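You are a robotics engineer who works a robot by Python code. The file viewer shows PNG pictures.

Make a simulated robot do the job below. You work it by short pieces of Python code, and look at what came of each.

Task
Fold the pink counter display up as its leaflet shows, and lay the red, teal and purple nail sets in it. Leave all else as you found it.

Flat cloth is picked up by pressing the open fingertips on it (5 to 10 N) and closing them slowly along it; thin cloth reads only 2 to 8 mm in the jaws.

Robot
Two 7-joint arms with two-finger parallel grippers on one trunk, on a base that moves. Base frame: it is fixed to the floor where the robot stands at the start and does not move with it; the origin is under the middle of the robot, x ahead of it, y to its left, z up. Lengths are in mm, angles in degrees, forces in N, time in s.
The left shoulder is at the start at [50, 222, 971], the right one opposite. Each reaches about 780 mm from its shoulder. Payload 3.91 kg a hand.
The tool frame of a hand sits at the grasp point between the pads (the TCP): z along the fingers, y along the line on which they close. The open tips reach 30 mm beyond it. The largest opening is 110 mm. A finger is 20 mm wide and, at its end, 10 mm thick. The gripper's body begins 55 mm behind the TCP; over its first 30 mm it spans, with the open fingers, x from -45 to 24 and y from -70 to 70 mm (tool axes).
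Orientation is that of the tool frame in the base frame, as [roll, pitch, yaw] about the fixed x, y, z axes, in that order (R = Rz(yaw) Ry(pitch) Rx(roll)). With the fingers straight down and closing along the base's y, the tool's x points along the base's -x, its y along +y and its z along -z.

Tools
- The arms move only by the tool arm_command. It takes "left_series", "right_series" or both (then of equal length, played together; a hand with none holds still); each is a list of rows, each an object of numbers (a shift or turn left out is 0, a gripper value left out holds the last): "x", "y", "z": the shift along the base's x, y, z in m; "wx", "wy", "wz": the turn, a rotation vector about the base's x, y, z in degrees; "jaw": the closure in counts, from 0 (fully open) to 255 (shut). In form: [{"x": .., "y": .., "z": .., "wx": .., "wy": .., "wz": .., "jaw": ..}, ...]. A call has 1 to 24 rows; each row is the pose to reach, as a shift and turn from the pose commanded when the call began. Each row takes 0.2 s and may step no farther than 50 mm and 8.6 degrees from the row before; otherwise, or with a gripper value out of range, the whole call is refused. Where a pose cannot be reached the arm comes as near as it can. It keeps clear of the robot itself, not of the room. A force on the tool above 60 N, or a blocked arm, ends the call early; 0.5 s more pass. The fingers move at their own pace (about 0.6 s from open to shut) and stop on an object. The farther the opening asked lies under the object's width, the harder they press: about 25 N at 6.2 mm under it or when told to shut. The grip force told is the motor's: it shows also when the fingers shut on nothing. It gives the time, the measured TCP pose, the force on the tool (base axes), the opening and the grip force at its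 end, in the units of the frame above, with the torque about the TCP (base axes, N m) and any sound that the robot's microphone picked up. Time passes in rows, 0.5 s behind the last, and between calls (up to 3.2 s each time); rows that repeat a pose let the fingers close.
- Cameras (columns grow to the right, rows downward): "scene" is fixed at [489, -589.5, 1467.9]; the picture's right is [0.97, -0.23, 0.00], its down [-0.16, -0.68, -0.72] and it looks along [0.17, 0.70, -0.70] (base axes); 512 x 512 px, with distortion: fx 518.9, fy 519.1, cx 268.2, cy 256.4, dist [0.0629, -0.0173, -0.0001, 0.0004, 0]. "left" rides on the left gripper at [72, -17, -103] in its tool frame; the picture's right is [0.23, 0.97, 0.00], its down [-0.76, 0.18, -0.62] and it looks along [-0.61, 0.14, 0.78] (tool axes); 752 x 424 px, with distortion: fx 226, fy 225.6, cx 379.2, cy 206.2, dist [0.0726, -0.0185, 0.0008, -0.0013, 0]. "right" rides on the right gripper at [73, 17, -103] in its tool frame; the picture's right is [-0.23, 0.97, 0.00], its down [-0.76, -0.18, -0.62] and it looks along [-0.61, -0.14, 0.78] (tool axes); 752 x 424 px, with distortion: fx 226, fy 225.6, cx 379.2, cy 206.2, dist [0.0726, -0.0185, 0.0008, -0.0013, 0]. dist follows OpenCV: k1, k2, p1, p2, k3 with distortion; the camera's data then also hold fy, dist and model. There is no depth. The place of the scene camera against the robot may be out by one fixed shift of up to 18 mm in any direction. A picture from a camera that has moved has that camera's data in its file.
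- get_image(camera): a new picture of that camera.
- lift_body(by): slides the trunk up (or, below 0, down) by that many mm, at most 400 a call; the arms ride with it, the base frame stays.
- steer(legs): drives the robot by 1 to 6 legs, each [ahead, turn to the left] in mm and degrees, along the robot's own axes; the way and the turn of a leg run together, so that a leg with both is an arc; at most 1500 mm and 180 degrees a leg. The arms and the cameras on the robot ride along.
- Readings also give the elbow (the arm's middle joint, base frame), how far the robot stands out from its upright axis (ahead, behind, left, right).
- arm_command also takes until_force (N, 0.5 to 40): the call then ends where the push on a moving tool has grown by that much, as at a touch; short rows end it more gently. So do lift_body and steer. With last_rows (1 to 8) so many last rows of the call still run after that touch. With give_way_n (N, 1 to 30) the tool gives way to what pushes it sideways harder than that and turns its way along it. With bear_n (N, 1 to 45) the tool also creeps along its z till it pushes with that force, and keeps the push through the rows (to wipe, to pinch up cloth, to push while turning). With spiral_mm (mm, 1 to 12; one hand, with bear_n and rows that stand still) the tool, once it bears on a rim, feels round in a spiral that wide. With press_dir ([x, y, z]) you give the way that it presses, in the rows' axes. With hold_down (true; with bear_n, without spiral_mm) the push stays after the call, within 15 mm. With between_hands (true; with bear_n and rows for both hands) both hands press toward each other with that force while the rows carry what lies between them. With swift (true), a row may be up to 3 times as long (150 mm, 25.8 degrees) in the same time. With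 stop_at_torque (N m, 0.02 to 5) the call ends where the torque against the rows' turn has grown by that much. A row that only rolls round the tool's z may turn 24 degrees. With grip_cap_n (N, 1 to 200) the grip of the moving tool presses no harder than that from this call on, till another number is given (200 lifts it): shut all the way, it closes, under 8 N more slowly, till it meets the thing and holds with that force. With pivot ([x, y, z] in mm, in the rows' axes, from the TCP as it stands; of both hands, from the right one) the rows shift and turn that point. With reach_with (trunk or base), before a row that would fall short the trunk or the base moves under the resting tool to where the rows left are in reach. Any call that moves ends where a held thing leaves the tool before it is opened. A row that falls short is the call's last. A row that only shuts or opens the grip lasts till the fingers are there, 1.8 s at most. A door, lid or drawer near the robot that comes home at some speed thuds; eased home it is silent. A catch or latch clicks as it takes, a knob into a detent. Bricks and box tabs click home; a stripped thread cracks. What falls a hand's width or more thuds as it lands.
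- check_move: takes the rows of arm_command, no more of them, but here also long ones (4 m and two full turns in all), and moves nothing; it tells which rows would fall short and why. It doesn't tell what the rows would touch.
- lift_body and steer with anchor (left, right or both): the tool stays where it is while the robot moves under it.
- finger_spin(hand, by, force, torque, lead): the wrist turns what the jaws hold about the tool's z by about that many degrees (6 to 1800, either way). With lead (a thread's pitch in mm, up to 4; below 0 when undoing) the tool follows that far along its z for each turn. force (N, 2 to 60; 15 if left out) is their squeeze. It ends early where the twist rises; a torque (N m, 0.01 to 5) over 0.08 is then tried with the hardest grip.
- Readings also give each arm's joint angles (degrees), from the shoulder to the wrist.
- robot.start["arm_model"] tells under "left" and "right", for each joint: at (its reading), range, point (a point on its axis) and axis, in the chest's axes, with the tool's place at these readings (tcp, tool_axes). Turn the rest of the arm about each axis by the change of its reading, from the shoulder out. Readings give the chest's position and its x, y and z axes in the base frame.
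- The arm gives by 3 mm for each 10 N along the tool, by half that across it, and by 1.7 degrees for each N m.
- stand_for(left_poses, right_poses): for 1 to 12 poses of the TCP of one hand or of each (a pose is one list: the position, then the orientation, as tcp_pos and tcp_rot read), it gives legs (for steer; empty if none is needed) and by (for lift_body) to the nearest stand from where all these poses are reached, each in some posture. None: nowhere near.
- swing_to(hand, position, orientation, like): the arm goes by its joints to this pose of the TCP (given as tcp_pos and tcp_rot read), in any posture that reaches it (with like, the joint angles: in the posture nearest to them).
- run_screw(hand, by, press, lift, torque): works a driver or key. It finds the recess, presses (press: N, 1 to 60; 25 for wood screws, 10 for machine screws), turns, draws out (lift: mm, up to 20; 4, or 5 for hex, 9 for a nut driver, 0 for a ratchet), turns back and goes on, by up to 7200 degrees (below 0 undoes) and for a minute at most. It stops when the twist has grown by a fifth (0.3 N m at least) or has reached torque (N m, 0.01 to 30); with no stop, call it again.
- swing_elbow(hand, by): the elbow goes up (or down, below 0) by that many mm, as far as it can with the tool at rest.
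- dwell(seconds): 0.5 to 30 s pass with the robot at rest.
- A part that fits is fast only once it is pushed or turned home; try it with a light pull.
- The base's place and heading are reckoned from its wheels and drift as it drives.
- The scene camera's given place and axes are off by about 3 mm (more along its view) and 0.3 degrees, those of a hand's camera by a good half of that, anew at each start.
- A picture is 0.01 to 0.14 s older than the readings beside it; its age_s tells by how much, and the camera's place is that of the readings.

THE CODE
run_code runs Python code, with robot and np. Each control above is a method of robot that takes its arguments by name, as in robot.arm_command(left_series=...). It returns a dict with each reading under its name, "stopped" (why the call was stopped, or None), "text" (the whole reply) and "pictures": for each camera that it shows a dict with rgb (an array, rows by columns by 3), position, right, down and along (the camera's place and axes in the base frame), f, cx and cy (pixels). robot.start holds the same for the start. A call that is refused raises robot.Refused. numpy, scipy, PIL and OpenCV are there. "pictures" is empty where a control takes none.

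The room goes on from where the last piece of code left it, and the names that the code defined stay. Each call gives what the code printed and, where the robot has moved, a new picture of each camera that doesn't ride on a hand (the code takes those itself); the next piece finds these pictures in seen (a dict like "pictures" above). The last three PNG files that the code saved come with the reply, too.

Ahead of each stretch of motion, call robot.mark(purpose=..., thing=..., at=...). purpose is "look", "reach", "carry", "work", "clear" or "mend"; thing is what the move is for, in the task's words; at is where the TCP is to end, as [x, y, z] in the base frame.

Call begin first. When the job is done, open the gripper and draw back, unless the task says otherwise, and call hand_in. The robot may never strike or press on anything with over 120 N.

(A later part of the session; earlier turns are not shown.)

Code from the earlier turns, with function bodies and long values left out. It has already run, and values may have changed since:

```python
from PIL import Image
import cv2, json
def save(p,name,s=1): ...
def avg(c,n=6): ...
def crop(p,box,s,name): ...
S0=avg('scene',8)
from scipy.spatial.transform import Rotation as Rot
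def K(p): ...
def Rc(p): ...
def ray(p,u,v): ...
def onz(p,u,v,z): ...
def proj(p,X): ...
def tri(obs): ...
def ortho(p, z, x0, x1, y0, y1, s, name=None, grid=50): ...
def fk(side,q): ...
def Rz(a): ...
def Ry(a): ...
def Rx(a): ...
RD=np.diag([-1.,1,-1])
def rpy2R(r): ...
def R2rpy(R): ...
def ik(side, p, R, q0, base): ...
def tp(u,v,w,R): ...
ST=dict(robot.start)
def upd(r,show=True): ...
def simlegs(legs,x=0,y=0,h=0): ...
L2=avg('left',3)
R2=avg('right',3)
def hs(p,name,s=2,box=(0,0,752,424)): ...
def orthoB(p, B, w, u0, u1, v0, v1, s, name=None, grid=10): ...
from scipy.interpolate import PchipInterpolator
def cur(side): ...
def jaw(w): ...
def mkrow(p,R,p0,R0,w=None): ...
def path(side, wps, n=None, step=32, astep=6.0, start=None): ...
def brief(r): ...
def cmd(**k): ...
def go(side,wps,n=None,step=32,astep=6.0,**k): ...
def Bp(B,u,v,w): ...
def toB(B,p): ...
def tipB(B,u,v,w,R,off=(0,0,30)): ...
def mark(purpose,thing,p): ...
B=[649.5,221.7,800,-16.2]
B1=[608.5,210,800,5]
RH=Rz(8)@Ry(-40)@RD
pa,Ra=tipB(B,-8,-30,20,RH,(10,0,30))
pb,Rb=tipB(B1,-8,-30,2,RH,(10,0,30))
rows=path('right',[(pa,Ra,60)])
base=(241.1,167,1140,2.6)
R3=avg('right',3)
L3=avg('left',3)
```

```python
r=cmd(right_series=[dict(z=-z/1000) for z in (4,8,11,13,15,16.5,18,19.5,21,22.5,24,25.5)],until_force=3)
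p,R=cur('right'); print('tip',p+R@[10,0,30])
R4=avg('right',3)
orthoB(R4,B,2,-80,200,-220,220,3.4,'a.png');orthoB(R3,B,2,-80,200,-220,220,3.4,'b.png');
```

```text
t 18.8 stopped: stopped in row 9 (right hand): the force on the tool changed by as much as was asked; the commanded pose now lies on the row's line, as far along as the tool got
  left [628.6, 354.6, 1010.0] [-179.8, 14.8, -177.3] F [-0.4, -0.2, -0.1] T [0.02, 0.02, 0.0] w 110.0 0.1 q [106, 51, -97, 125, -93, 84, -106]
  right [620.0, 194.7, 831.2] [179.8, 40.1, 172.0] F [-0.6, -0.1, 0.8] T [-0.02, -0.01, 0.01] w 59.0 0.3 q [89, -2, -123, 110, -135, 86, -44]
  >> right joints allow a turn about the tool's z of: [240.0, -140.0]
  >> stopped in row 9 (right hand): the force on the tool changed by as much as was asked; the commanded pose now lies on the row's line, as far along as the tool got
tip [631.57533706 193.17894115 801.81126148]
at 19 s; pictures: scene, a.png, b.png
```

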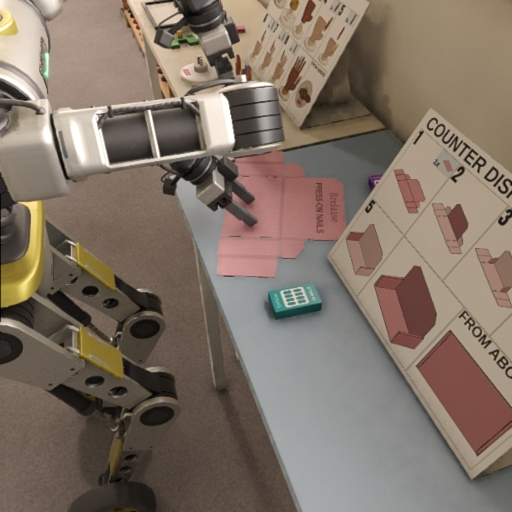

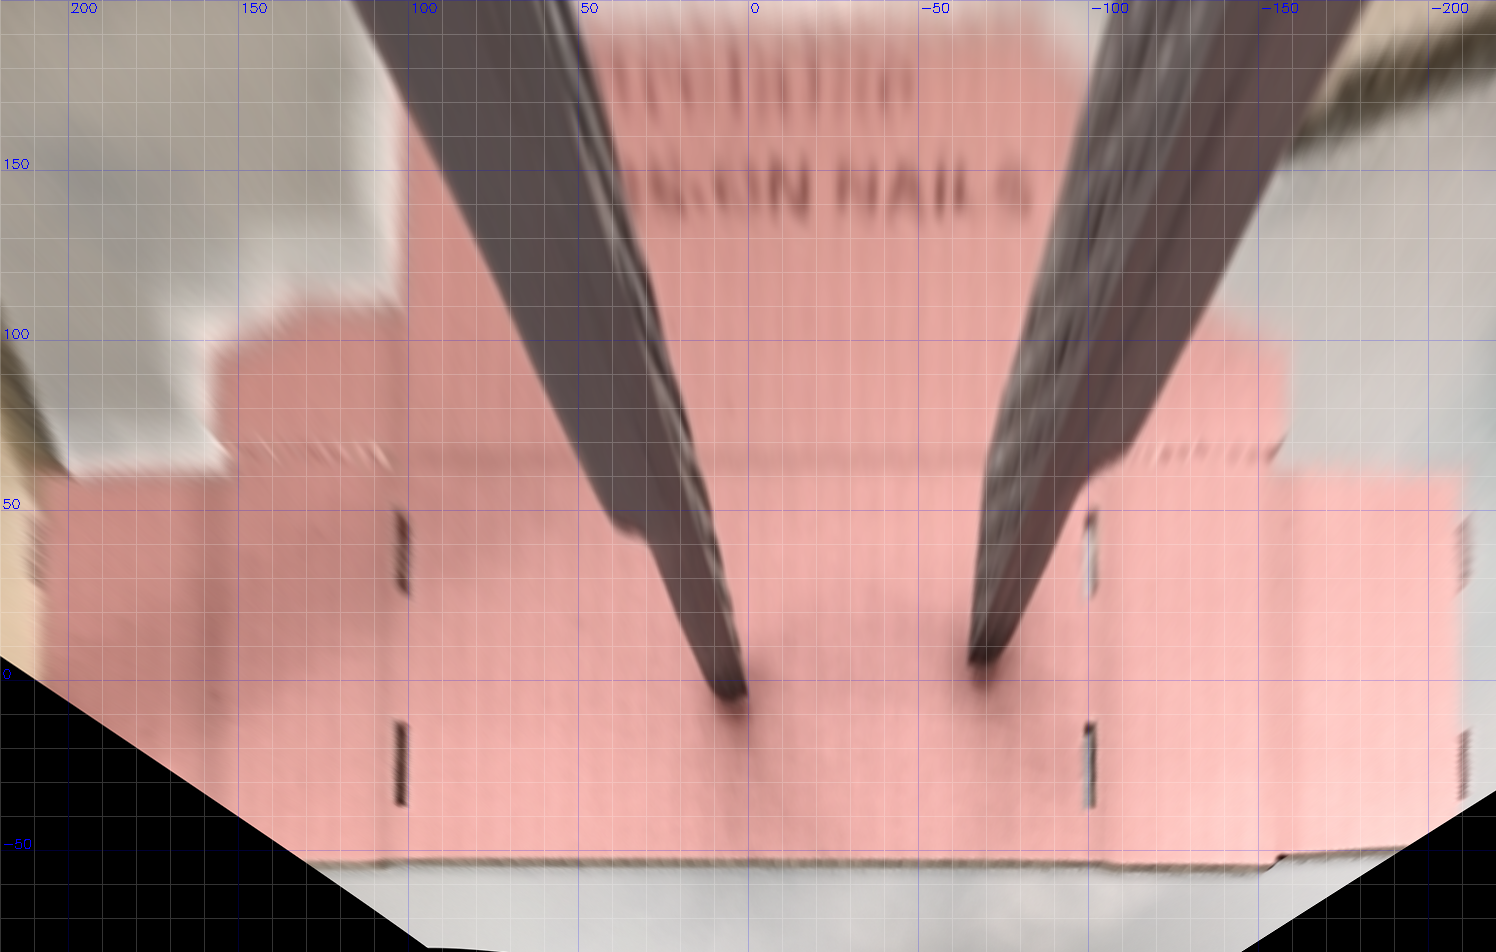

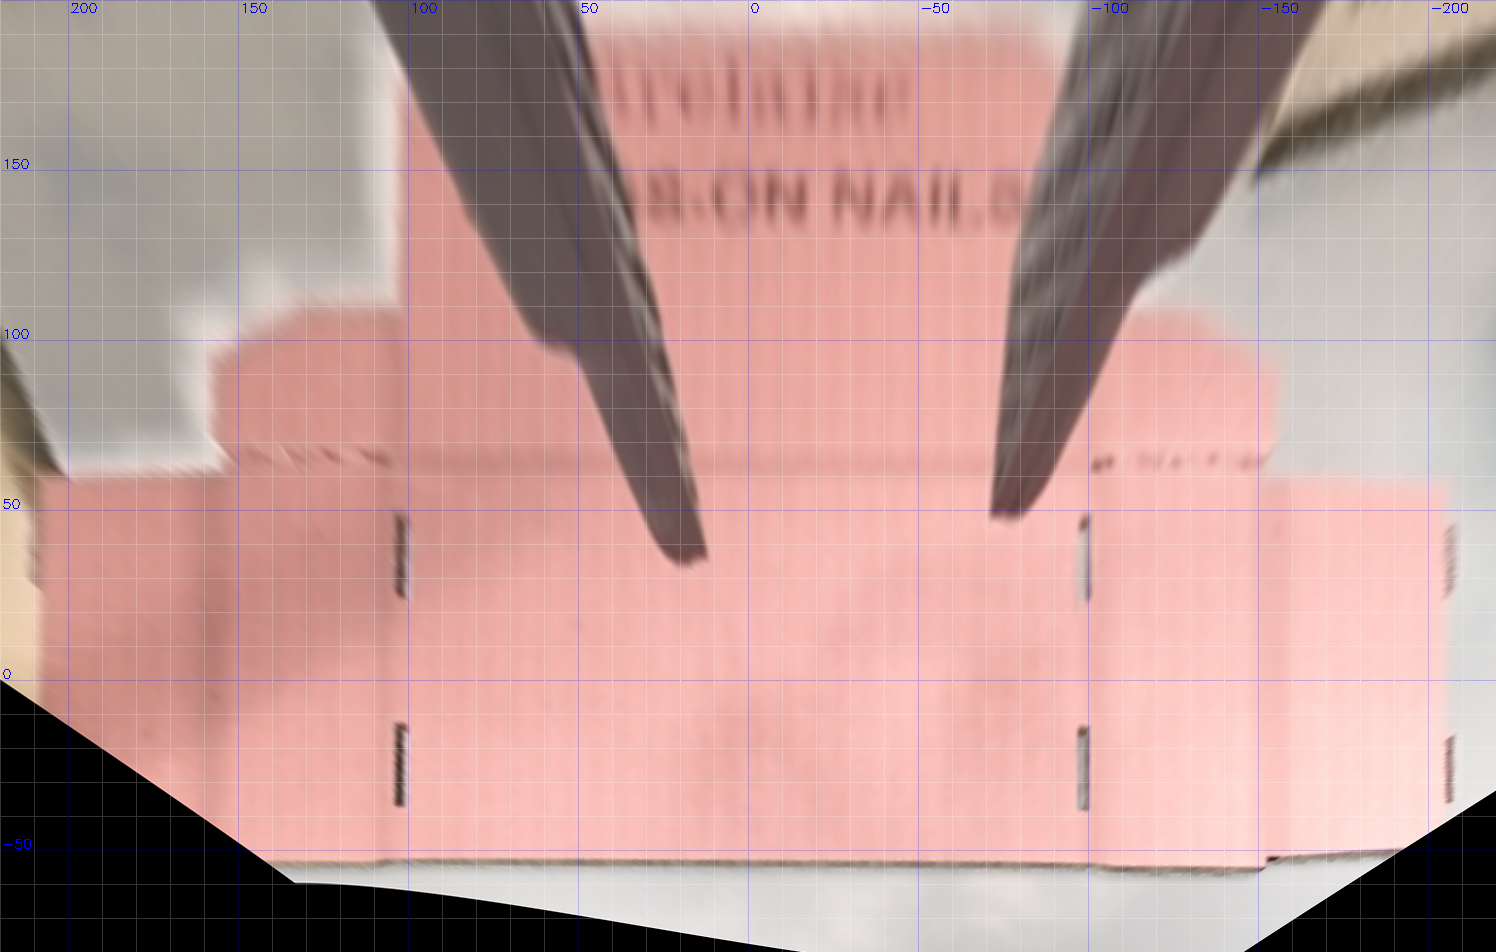

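```python
p0,R0_=cur('right')
pb=Bp(B1,*toB(B,p0)); Rb=Rz(B1[3]-B[3])@R0_
mark('work','pink counter display',pb)
rows=path('right',[(pb,Rb)],n=10)
r=cmd(right_series=[{}]+rows,bear_n=8,press_dir=[0,0,-1],hold_down=True)
R5=avg('right',3);L5=avg('left',3);S5=avg('scene',3)
orthoB(R5,B1,4.5,-80,200,-220,220,3.4,'a.png');orthoB(L5,B1,2,-80,200,-220,220,3.4,'b.png');
```

```text
t 21.3 stopped: None
  left [628.5, 354.7, 1010.1] [-179.8, 14.8, -177.3] F [0.3, -0.7, -0.3] T [-0.02, 0.0, 0.01] w 110.0 0.0 q [106, 51, -97, 125, -93, 84, -106]
  right [594.9, 176.0, 831.0] [-180.0, 40.8, -167.2] F [2.6, 0.1, 12.3] T [0.48, -0.27, -0.09] w 58.9 0.1 q [94, 4, -131, 123, -149, 78, -50]
  >> right_still pressing with: 8
  >> right joints allow a turn about the tool's z of: [250.0, -150.0]
at 21 s; pictures: scene, a.png, b.png
```

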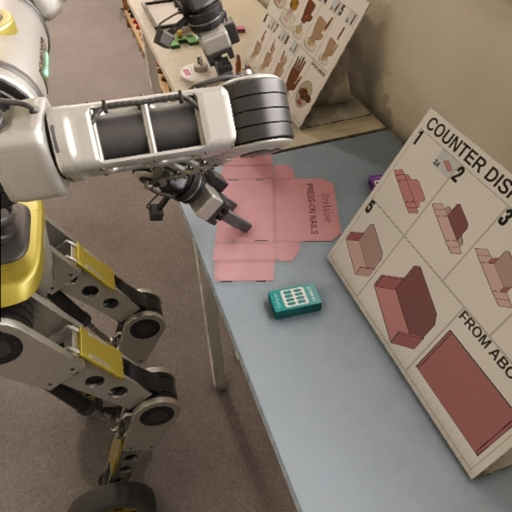

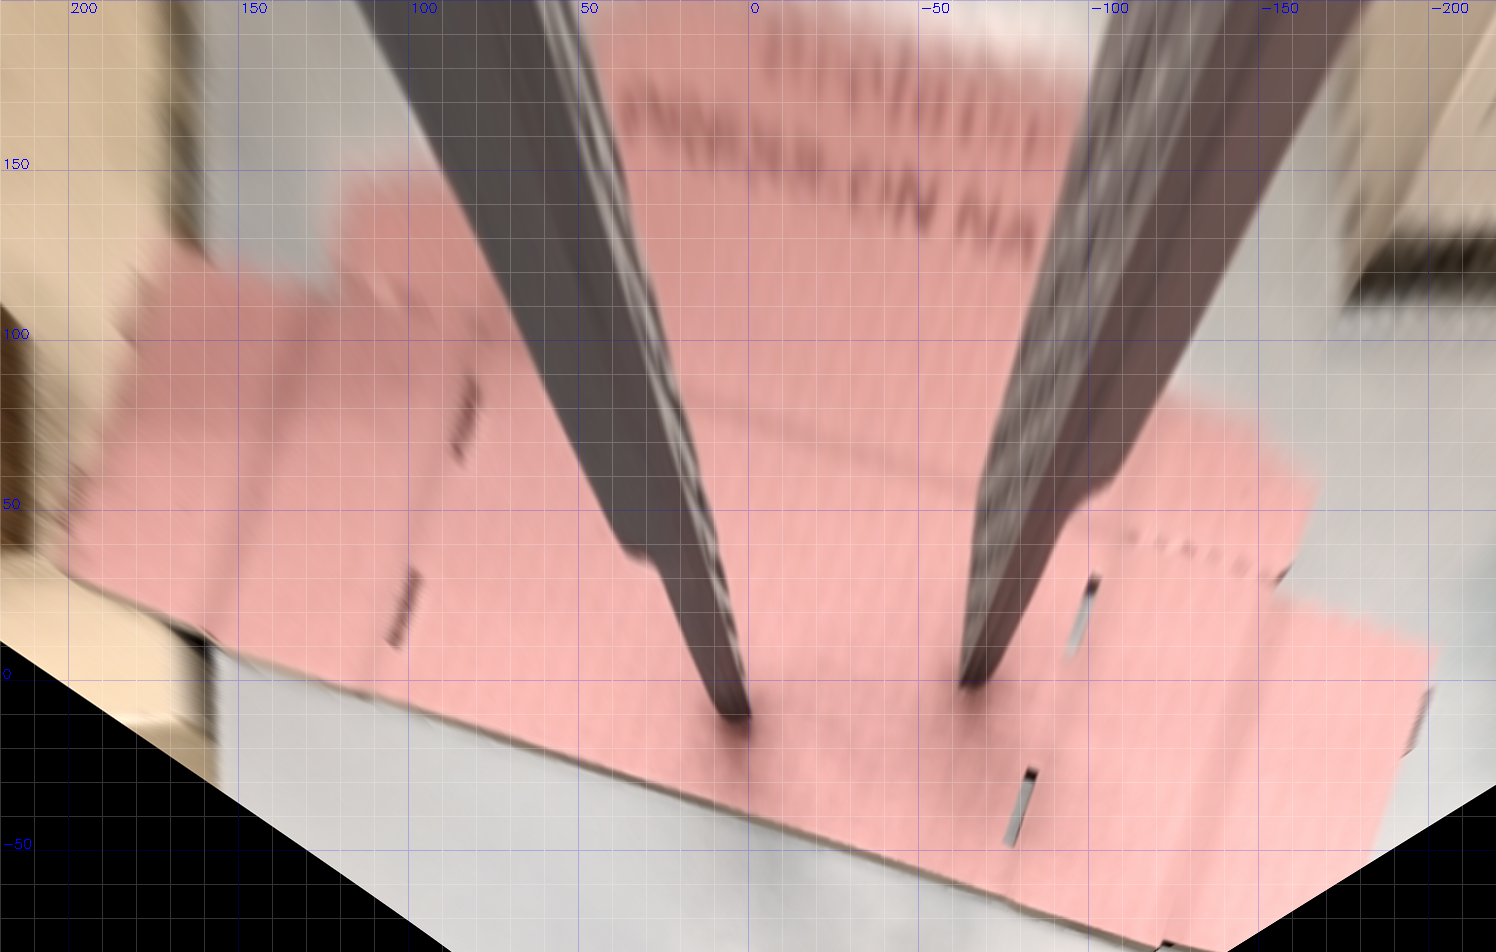

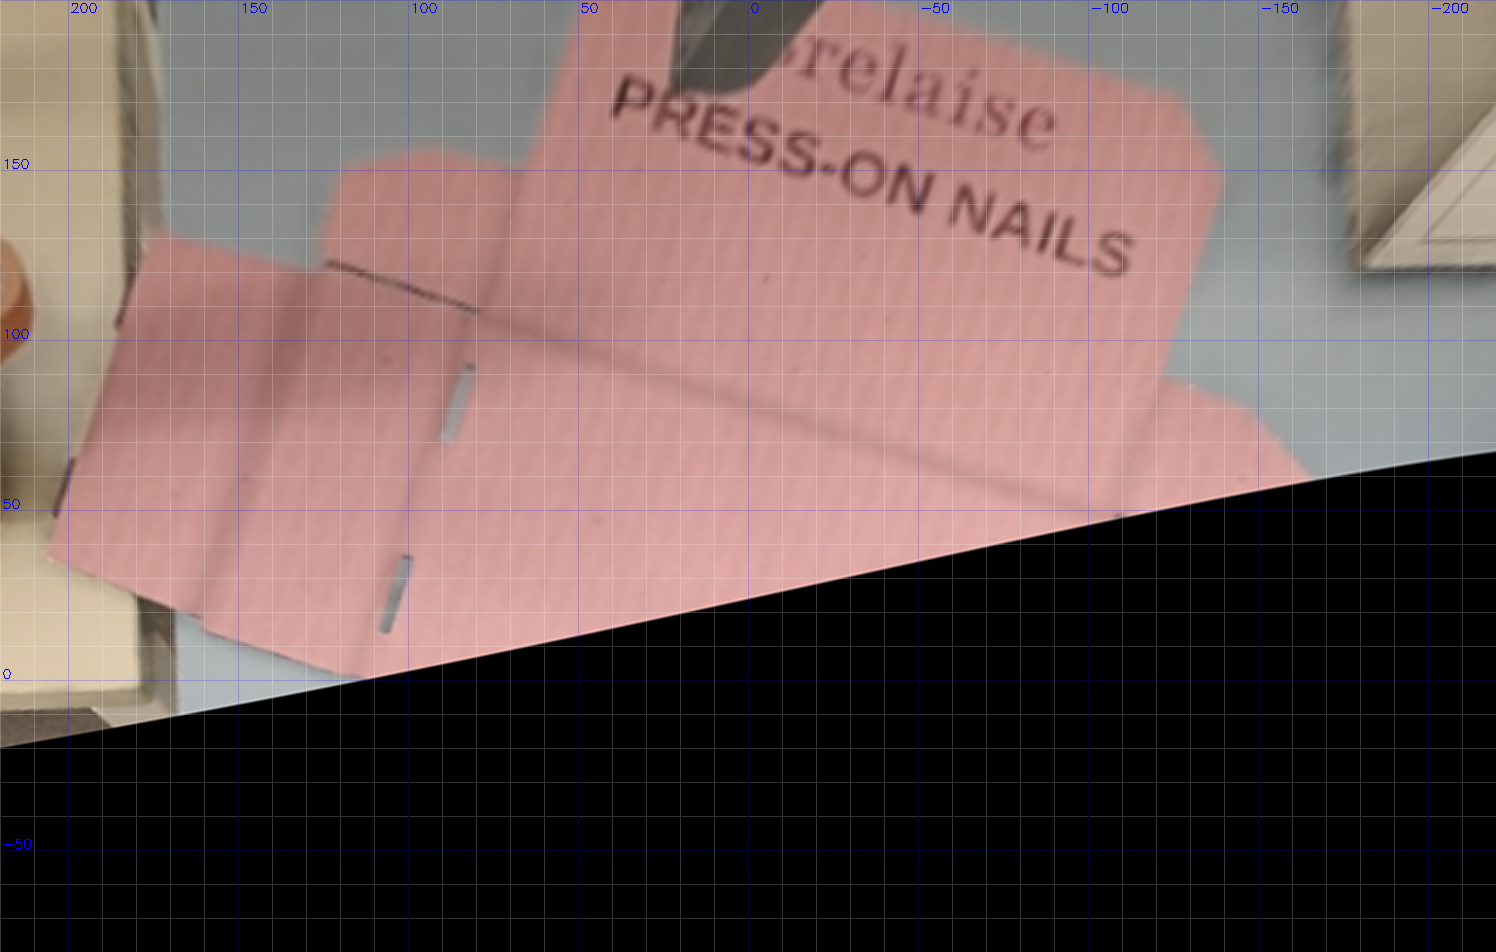

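```python
B=[632,214.7,800,-12.7]; B1=[606,205,800,2]
p0,R0_=cur('right'); pb=Bp(B1,*toB(B,p0)); Rb=Rz(B1[3]-B[3])@R0_
print(robot.check_move(right_series=path('right',[(pb,Rb)],n=8))['text'])
mark('work','pink counter display',pb)
ax=Rz(12.8)@[1,0,0]
rw=dict(wx=1.1*ax[0],wy=1.1*ax[1])
r=cmd(right_series=[rw,rw,rw],bear_n=12,press_dir=[0,0,-1],hold_down=True)
print('offset',1000*np.dot(r['right_torque'],ax)/r['right_force'][2])
```

```text
every row is in reach
t 22.2 stopped: None
  left [628.4, 354.7, 1010.1] [-179.8, 14.8, -177.3] F [-0.1, 0.7, 0.0] T [0.0, 0.0, -0.01] w 110.0 0.1 q [106, 51, -97, 125, -93, 84, -106]
  right [593.8, 177.0, 830.7] [179.4, 41.1, -167.2] F [3.4, 0.6, 11.9] T [-0.3, -0.3, 0.07] w 58.8 0.1 q [94, 4, -131, 124, -150, 77, -49]
  >> left_mean force: [0.0, -0.26, -0.03]
  >> right_mean force: [3.23, 0.44, 11.3]
  >> right_still pressing with: 12
  >> right joints allow a turn about the tool's z of: [250.0, -150.0]
offset -30.168853409874718
at 22 s; pictures: scene
```

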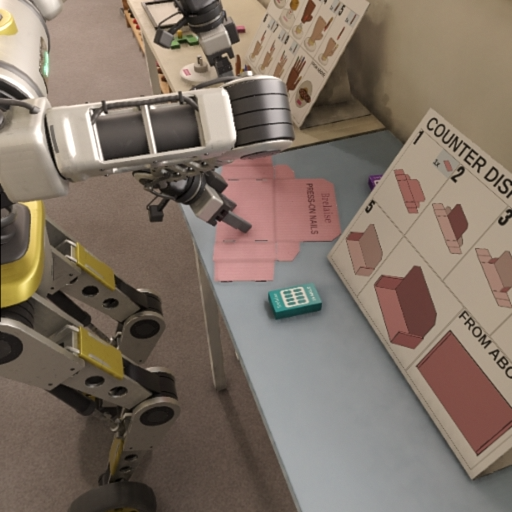

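```python
p0,R0_=cur('right'); Rl=Rot.from_rotvec(-0.5*ax,degrees=True).as_matrix()
rows=[]
n=14
for s in [0]+list((1-np.cos(np.pi*np.arange(1,n+1)/n))/2):
    rows.append(mkrow(p0+s*(pb-p0)*[1,1,0],Rz(14.7*s)@Rl@R0_,p0,R0_))
r=cmd(right_series=rows,bear_n=15,press_dir=[0,0,-1],hold_down=True)
ax=Rz(27.5)@[1,0,0];print('offset',1000*np.dot(r['right_torque'],ax)/r['right_force'][2])
R6=avg('right',3);L6=avg('left',3);S6=avg('scene',3)
orthoB(R6,B1,4.5,-80,200,-220,220,3.4,'a.png');orthoB(L6,B1,2,-80,200,-220,220,3.4,'b.png');
```

```text
t 25.6 stopped: None
  left [628.3, 355.0, 1010.2] [-179.8, 14.8, -177.3] F [0.3, -0.1, 0.1] T [0.01, -0.02, 0.01] w 110.0 0.1 q [106, 51, -97, 125, -93, 84, -106]
  right [581.5, 158.9, 830.9] [179.4, 41.2, -152.6] F [3.0, 5.1, 15.1] T [-0.13, -0.44, 0.17] w 60.7 0.2 q [97, 10, -138, 130, -163, 69, -54]
  >> right_still pressing with: 15
  >> right joints allow a turn about the tool's z of: [250.0, -130.0]
offset -21.091443585204225
at 26 s; pictures: scene, a.png, b.png
```

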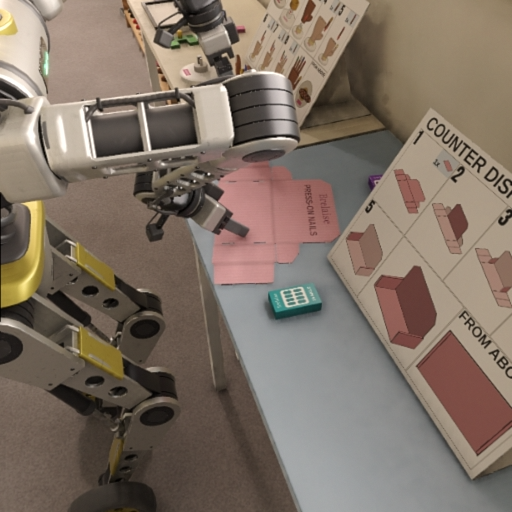

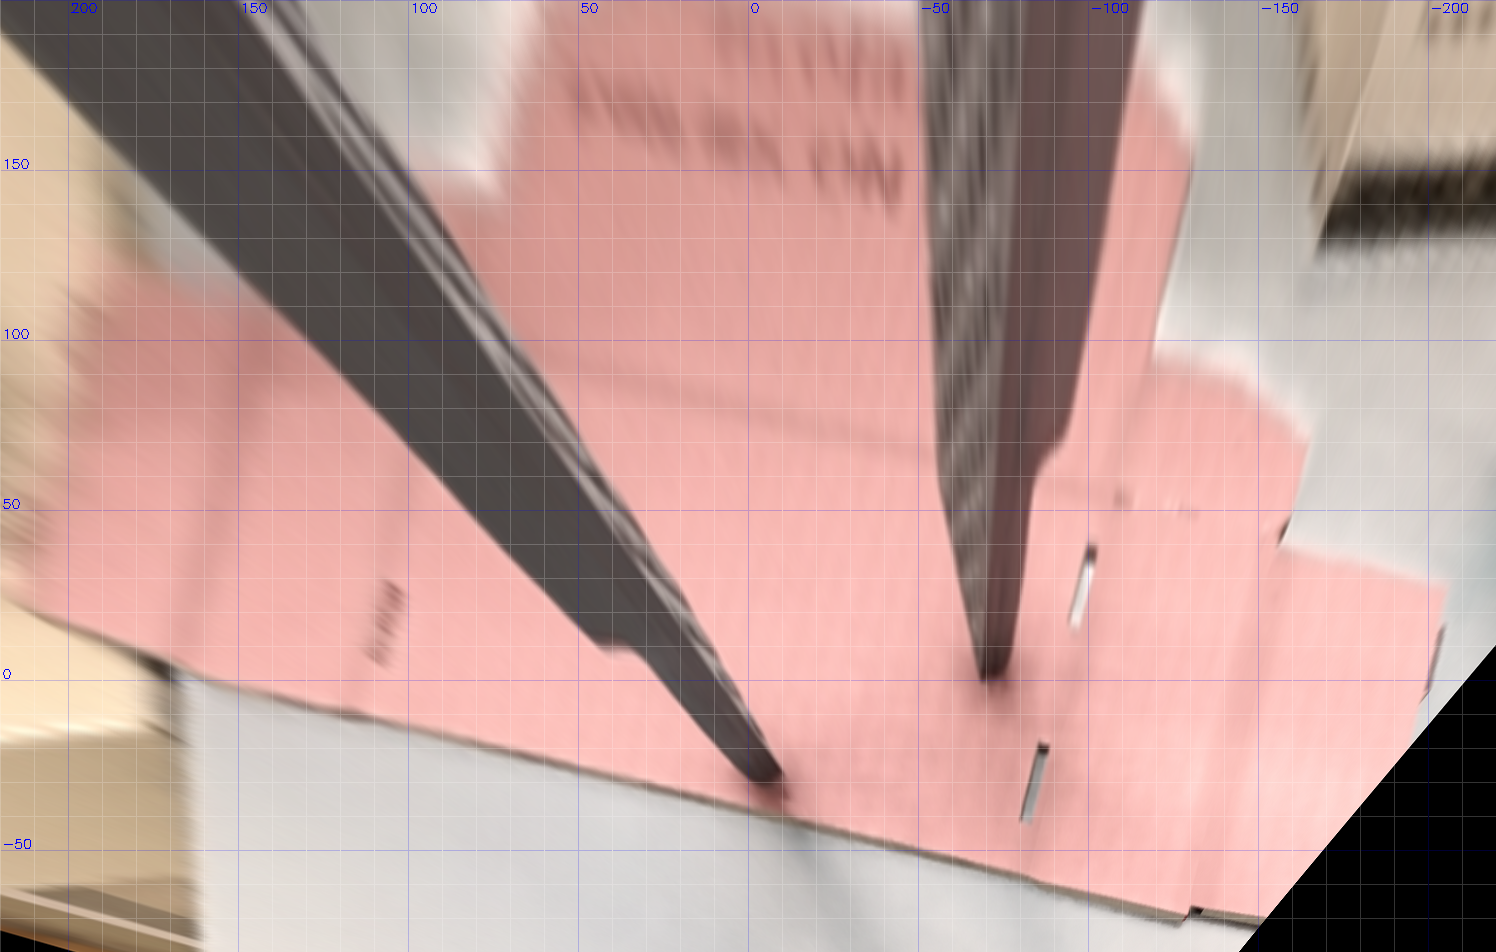

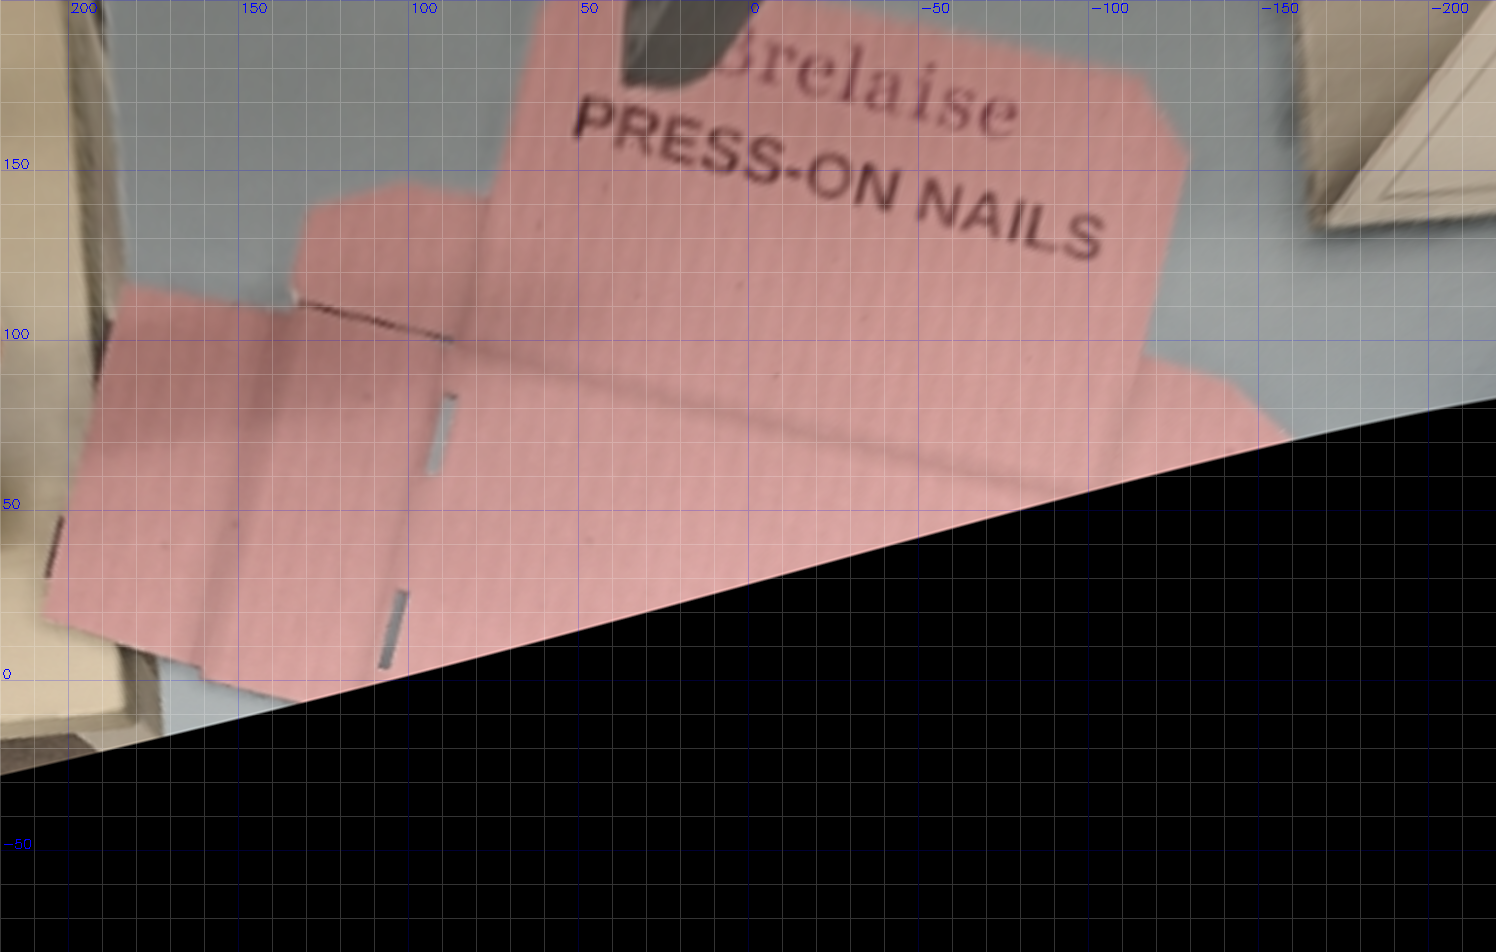

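```python
B=[628.5,209.1,801,-10.5]
orthoB(L6,B,2,-80,200,-220,220,3.4,'a.png')
RLh=Ry(2.5)@Rz(-90)@RD
print(RLh.round(2))
ph,Rh=tipB(B,190,-58,14,RLh,(0,55,30)); print(ph, ph+Rh@[0,-55,30])
p0,R0_=cur('left')
rows=path('left',[(ph+[-15,35,75],Rz(15)@Rh),(ph,Rh)],astep=7)
print(len(rows),robot.check_move(left_series=rows)['text'])
print(ik('left',ph,Rh,np.array(ST['left_joint angles']),base))
```

```text
[[-0.    1.   -0.04]
 [ 1.    0.    0.  ]
 [ 0.   -0.04 -1.  ]]
[752.00789259 127.22140973 847.37051295] [696.69367461 137.47329406 819.79813261]
18 left hand would fall short: row 10, 11, 12, 13, 14, 15, 16, 17, 18 (row 10: joint 7 at its end (1 is at the shoulder); short by 6.0 mm and 2.0 degrees; another posture of the arm reaches the last pose; with reach_with the robot looks for a place from which the rows are in reach)
(array([ 111.05241017,  -12.83583267, -143.65520644,   87.47009695,
        -90.03427509,   29.42837291, -172.        ]), np.float64(101.22146177408102), np.float64(7.389644451905042e-13), array([324.17860864, 144.44953376,  88.26290934]))
at 26 s; pictures: scene, a.png
```

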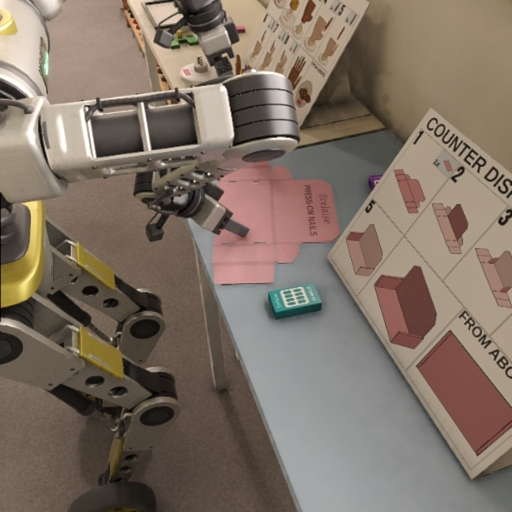

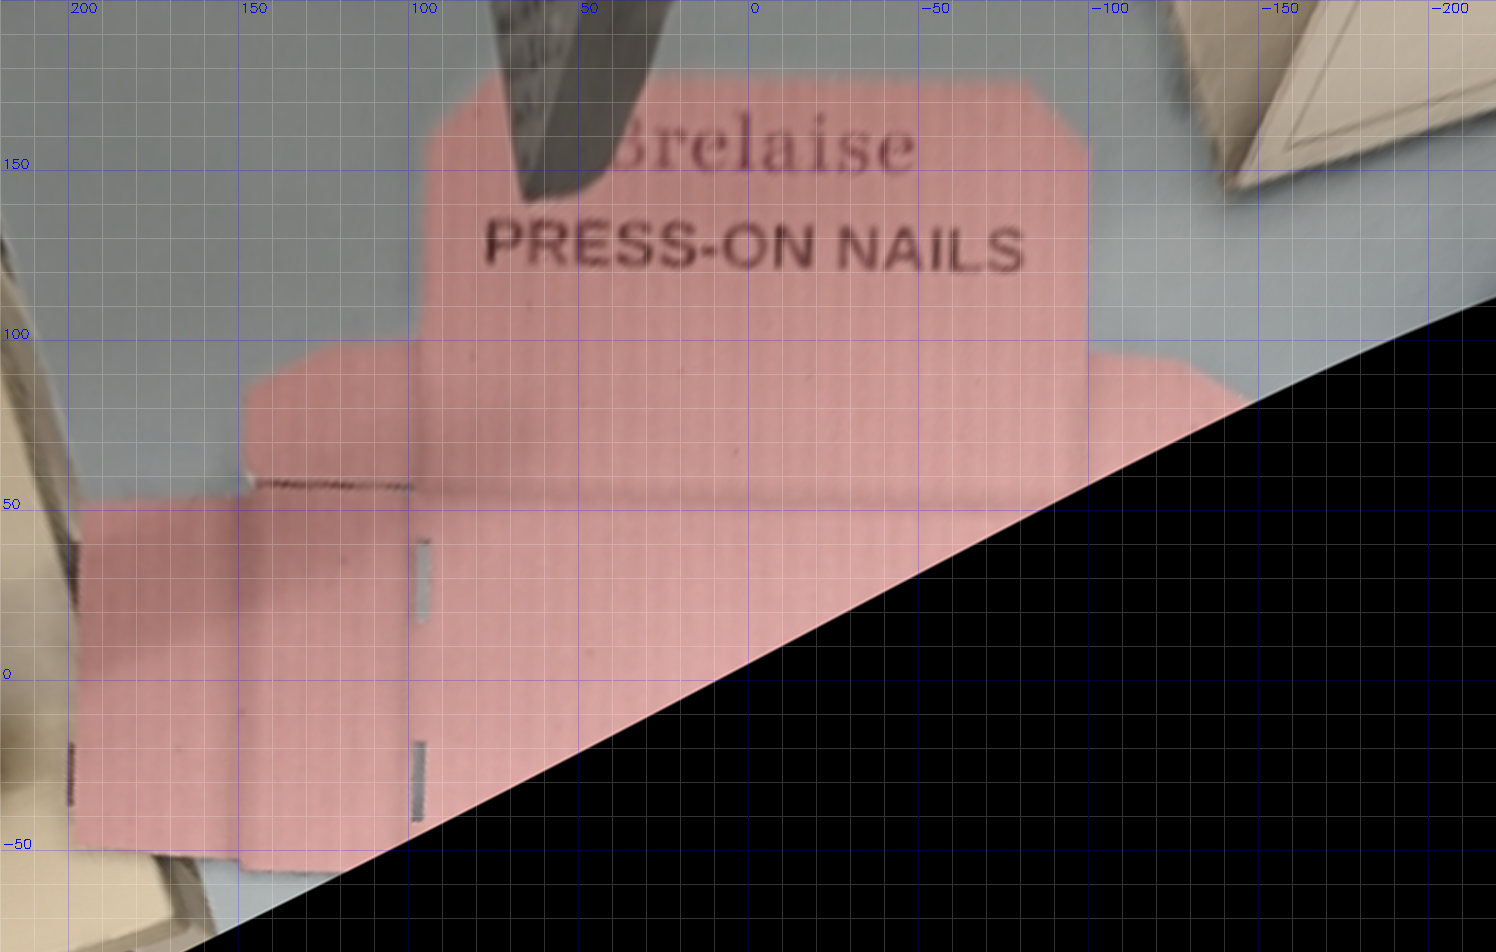

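```python
B=[628,209,801,-11.2]
RLh=Ry(2.5)@Rz(90)@RD
ph,Rh=tipB(B,188,-60,12,RLh,(0,-55,30)); print(ph, ph+Rh@[0,55,30])
rows=path('left',[(ph+[-5,35,85],Rz(-12)@Rh),(ph,Rh)],astep=7)
t=robot.check_move(left_series=rows)['text'];print(len(rows),t)
print(ik('left',ph,Rh,np.array(ST['left_joint angles']),base))
if 'every row' in t:
    mark('reach','back panel of the pink counter display',ph-[0,0,12])
    cmd(left_series=rows)
    R7=avg('right',3);L7=avg('left',3); hs(L7,'a.png');hs(R7,'b.png')
```

```text
[748.14798533 124.04518272 845.37051295] [692.96314276 134.9720758  817.79813261]
15 every row is in reach
(array([ 79.58766358,  -9.32647484, -95.32079331,  45.19250785,
       -93.1487364 ,  82.10039191, -48.64687572]), np.float64(0.0059456379722824405), np.float64(13.673525163313101), array([335.38306003, 154.24417885, -54.29911811]))
t 29.2 stopped: None
  left [748.2, 123.4, 845.2] [177.3, -0.1, -101.2] F [0.2, -0.3, 0.6] T [0.03, 0.0, 0.04] w 110.0 0.0 q [82, -10, -102, 45, -86, 79, -49]
  right [581.2, 158.6, 830.9] [179.6, 41.2, -152.4] F [3.9, 4.4, 14.9] T [-0.05, -0.41, 0.15] w 60.7 0.0 q [97, 10, -138, 130, -163, 68, -54]
  >> right_still pressing with: 15
  >> left joints allow a turn about the tool's z of: [120.0, -220.0]
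at 29 s; pictures: scene, a.png, b.png
```

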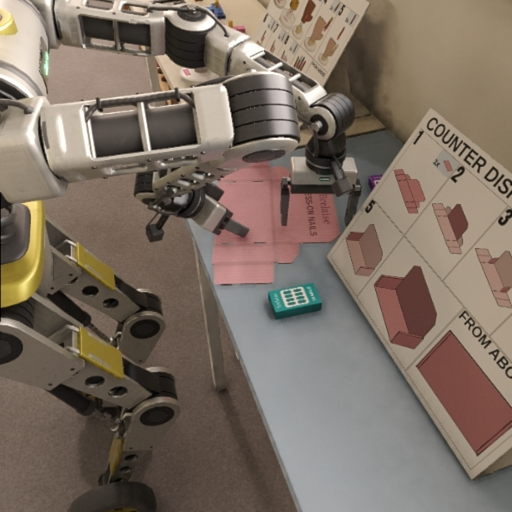

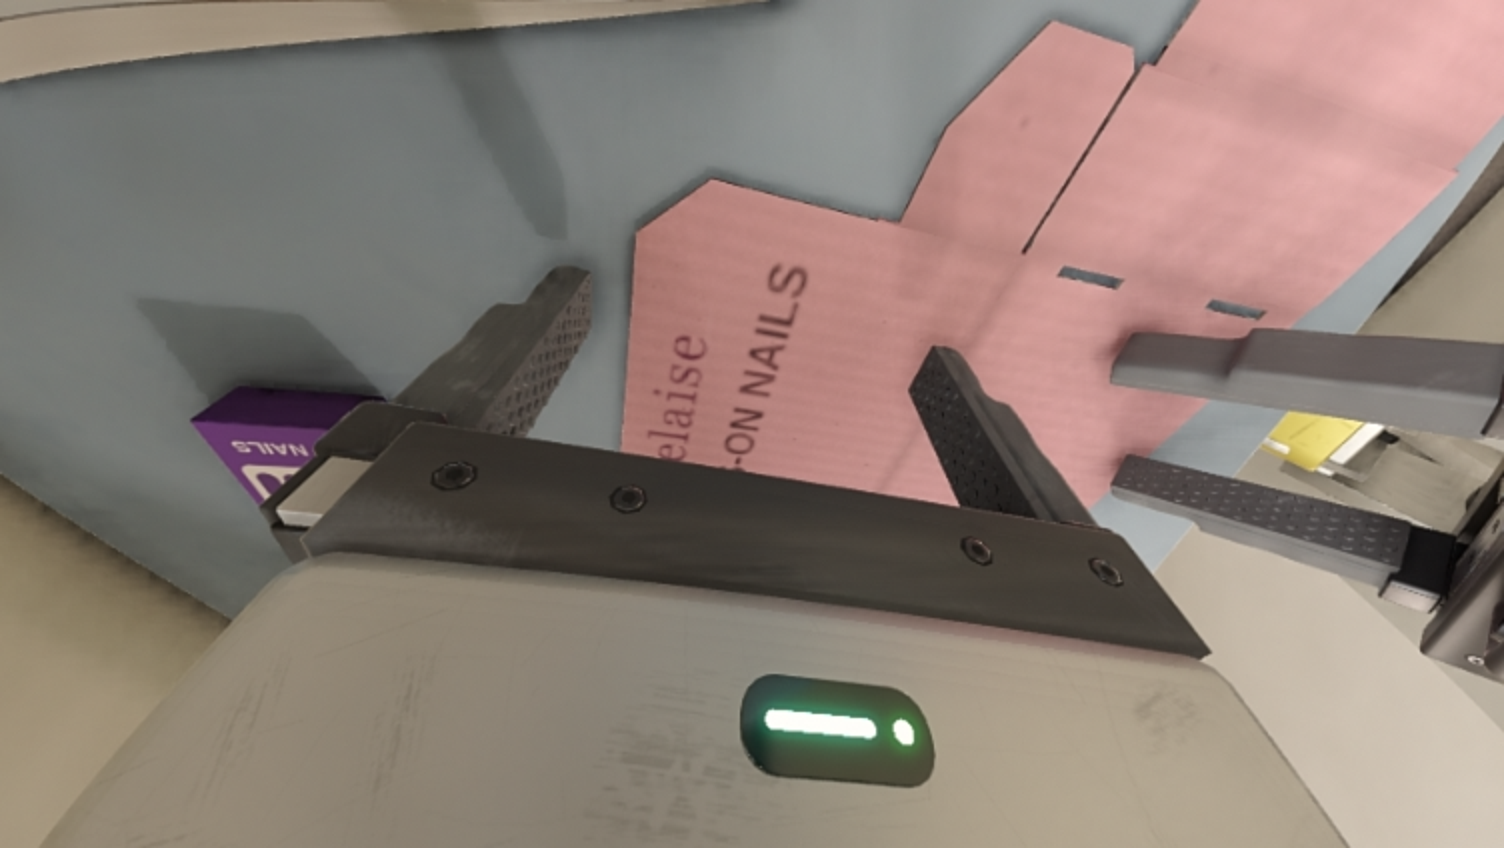

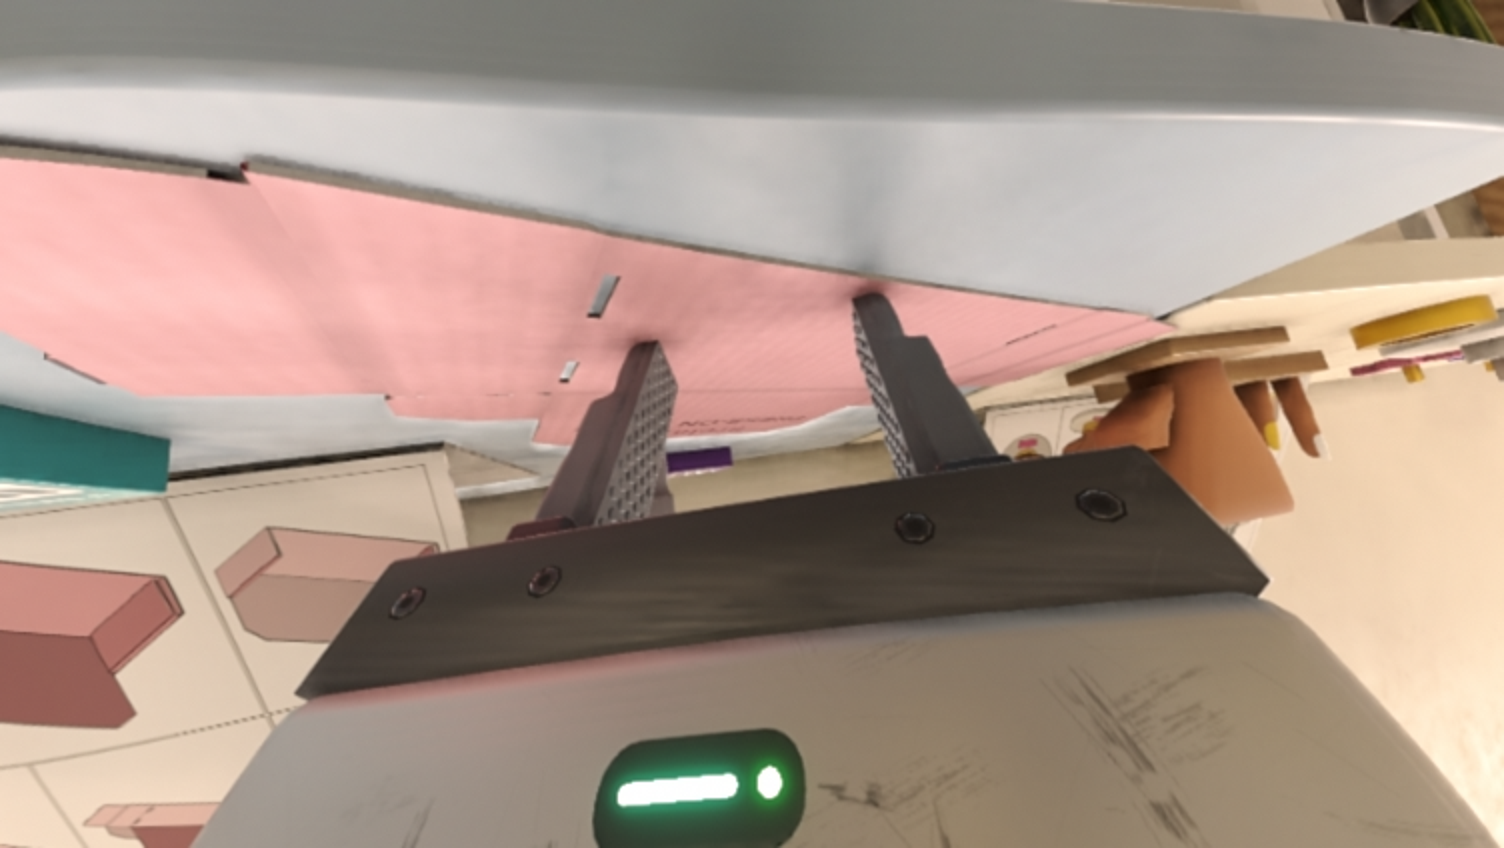

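```python
r=cmd(left_series=[dict(z=-z/1000) for z in (3,6,8,9,10,11,12,13,14,15,16,17)],until_force=2.5)
p,R=cur('left'); print('far tip',toB(B,p+R@[0,-55,30]),'near',toB(B,p+R@[0,55,30]))
L8=avg('left',3)
im=orthoB(L8,B,1,-70,210,-170,30,4.5,None)
Image.fromarray(im).save('a.png')
def drawtips(pic,side,name,s=4,box=(200,80,560,300),w=None):
    p,R=cur(side); w=ST[side+'_grip_width'] if w is None else w
    im=np.array(Image.fromarray(pic['rgb']).crop(box).resize(((box[2]-box[0])*s,(box[3]-box[1])*s),Image.BICUBIC))
    for sg in(1,-1):
        pts=[p+R@[x,sg*(w/2+y),z] for x,y,z in [(10,10,30),(10,0,30),(-10,0,30),(-10,0,0),(10,0,0),(10,0,30)]]
        uv=((proj(pic,pts)+.5-box[:2])*s).astype(np.int32); cv2.polylines(im,[uv],False,(0,255,0),1)
    Image.fromarray(im).save(name)
drawtips(L8,'left','b.png')
```

```text
t 31.5 stopped: stopped in row 9 (left hand): the force on the tool changed by as much as was asked; the commanded pose now lies on the row's line, as far along as the tool got
  left [748.4, 124.4, 833.4] [177.3, 0.0, -101.1] F [-1.2, 0.8, -0.5] T [0.0, -0.03, -0.02] w 110.0 0.2 q [81, -10, -103, 44, -86, 78, -49]
  right [581.2, 158.5, 830.9] [179.6, 41.2, -152.4] F [2.9, 4.4, 14.7] T [-0.1, -0.38, 0.13] w 60.7 0.1 q [97, 10, -138, 130, -163, 68, -54]
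  >> right_still pressing with: 15
  >> left joints allow a turn about the tool's z of: [120.0, -220.0]
  >> stopped in row 9 (left hand): the force on the tool changed by as much as was asked; the commanded pose now lies on the row's line, as far along as the tool got
far tip [ 1.88064895e+02 -5.95095702e+01 -1.57551038e-01] near [ 78.187176   -59.70134324   5.02415854]
at 32 s; pictures: scene, a.png, b.png
```

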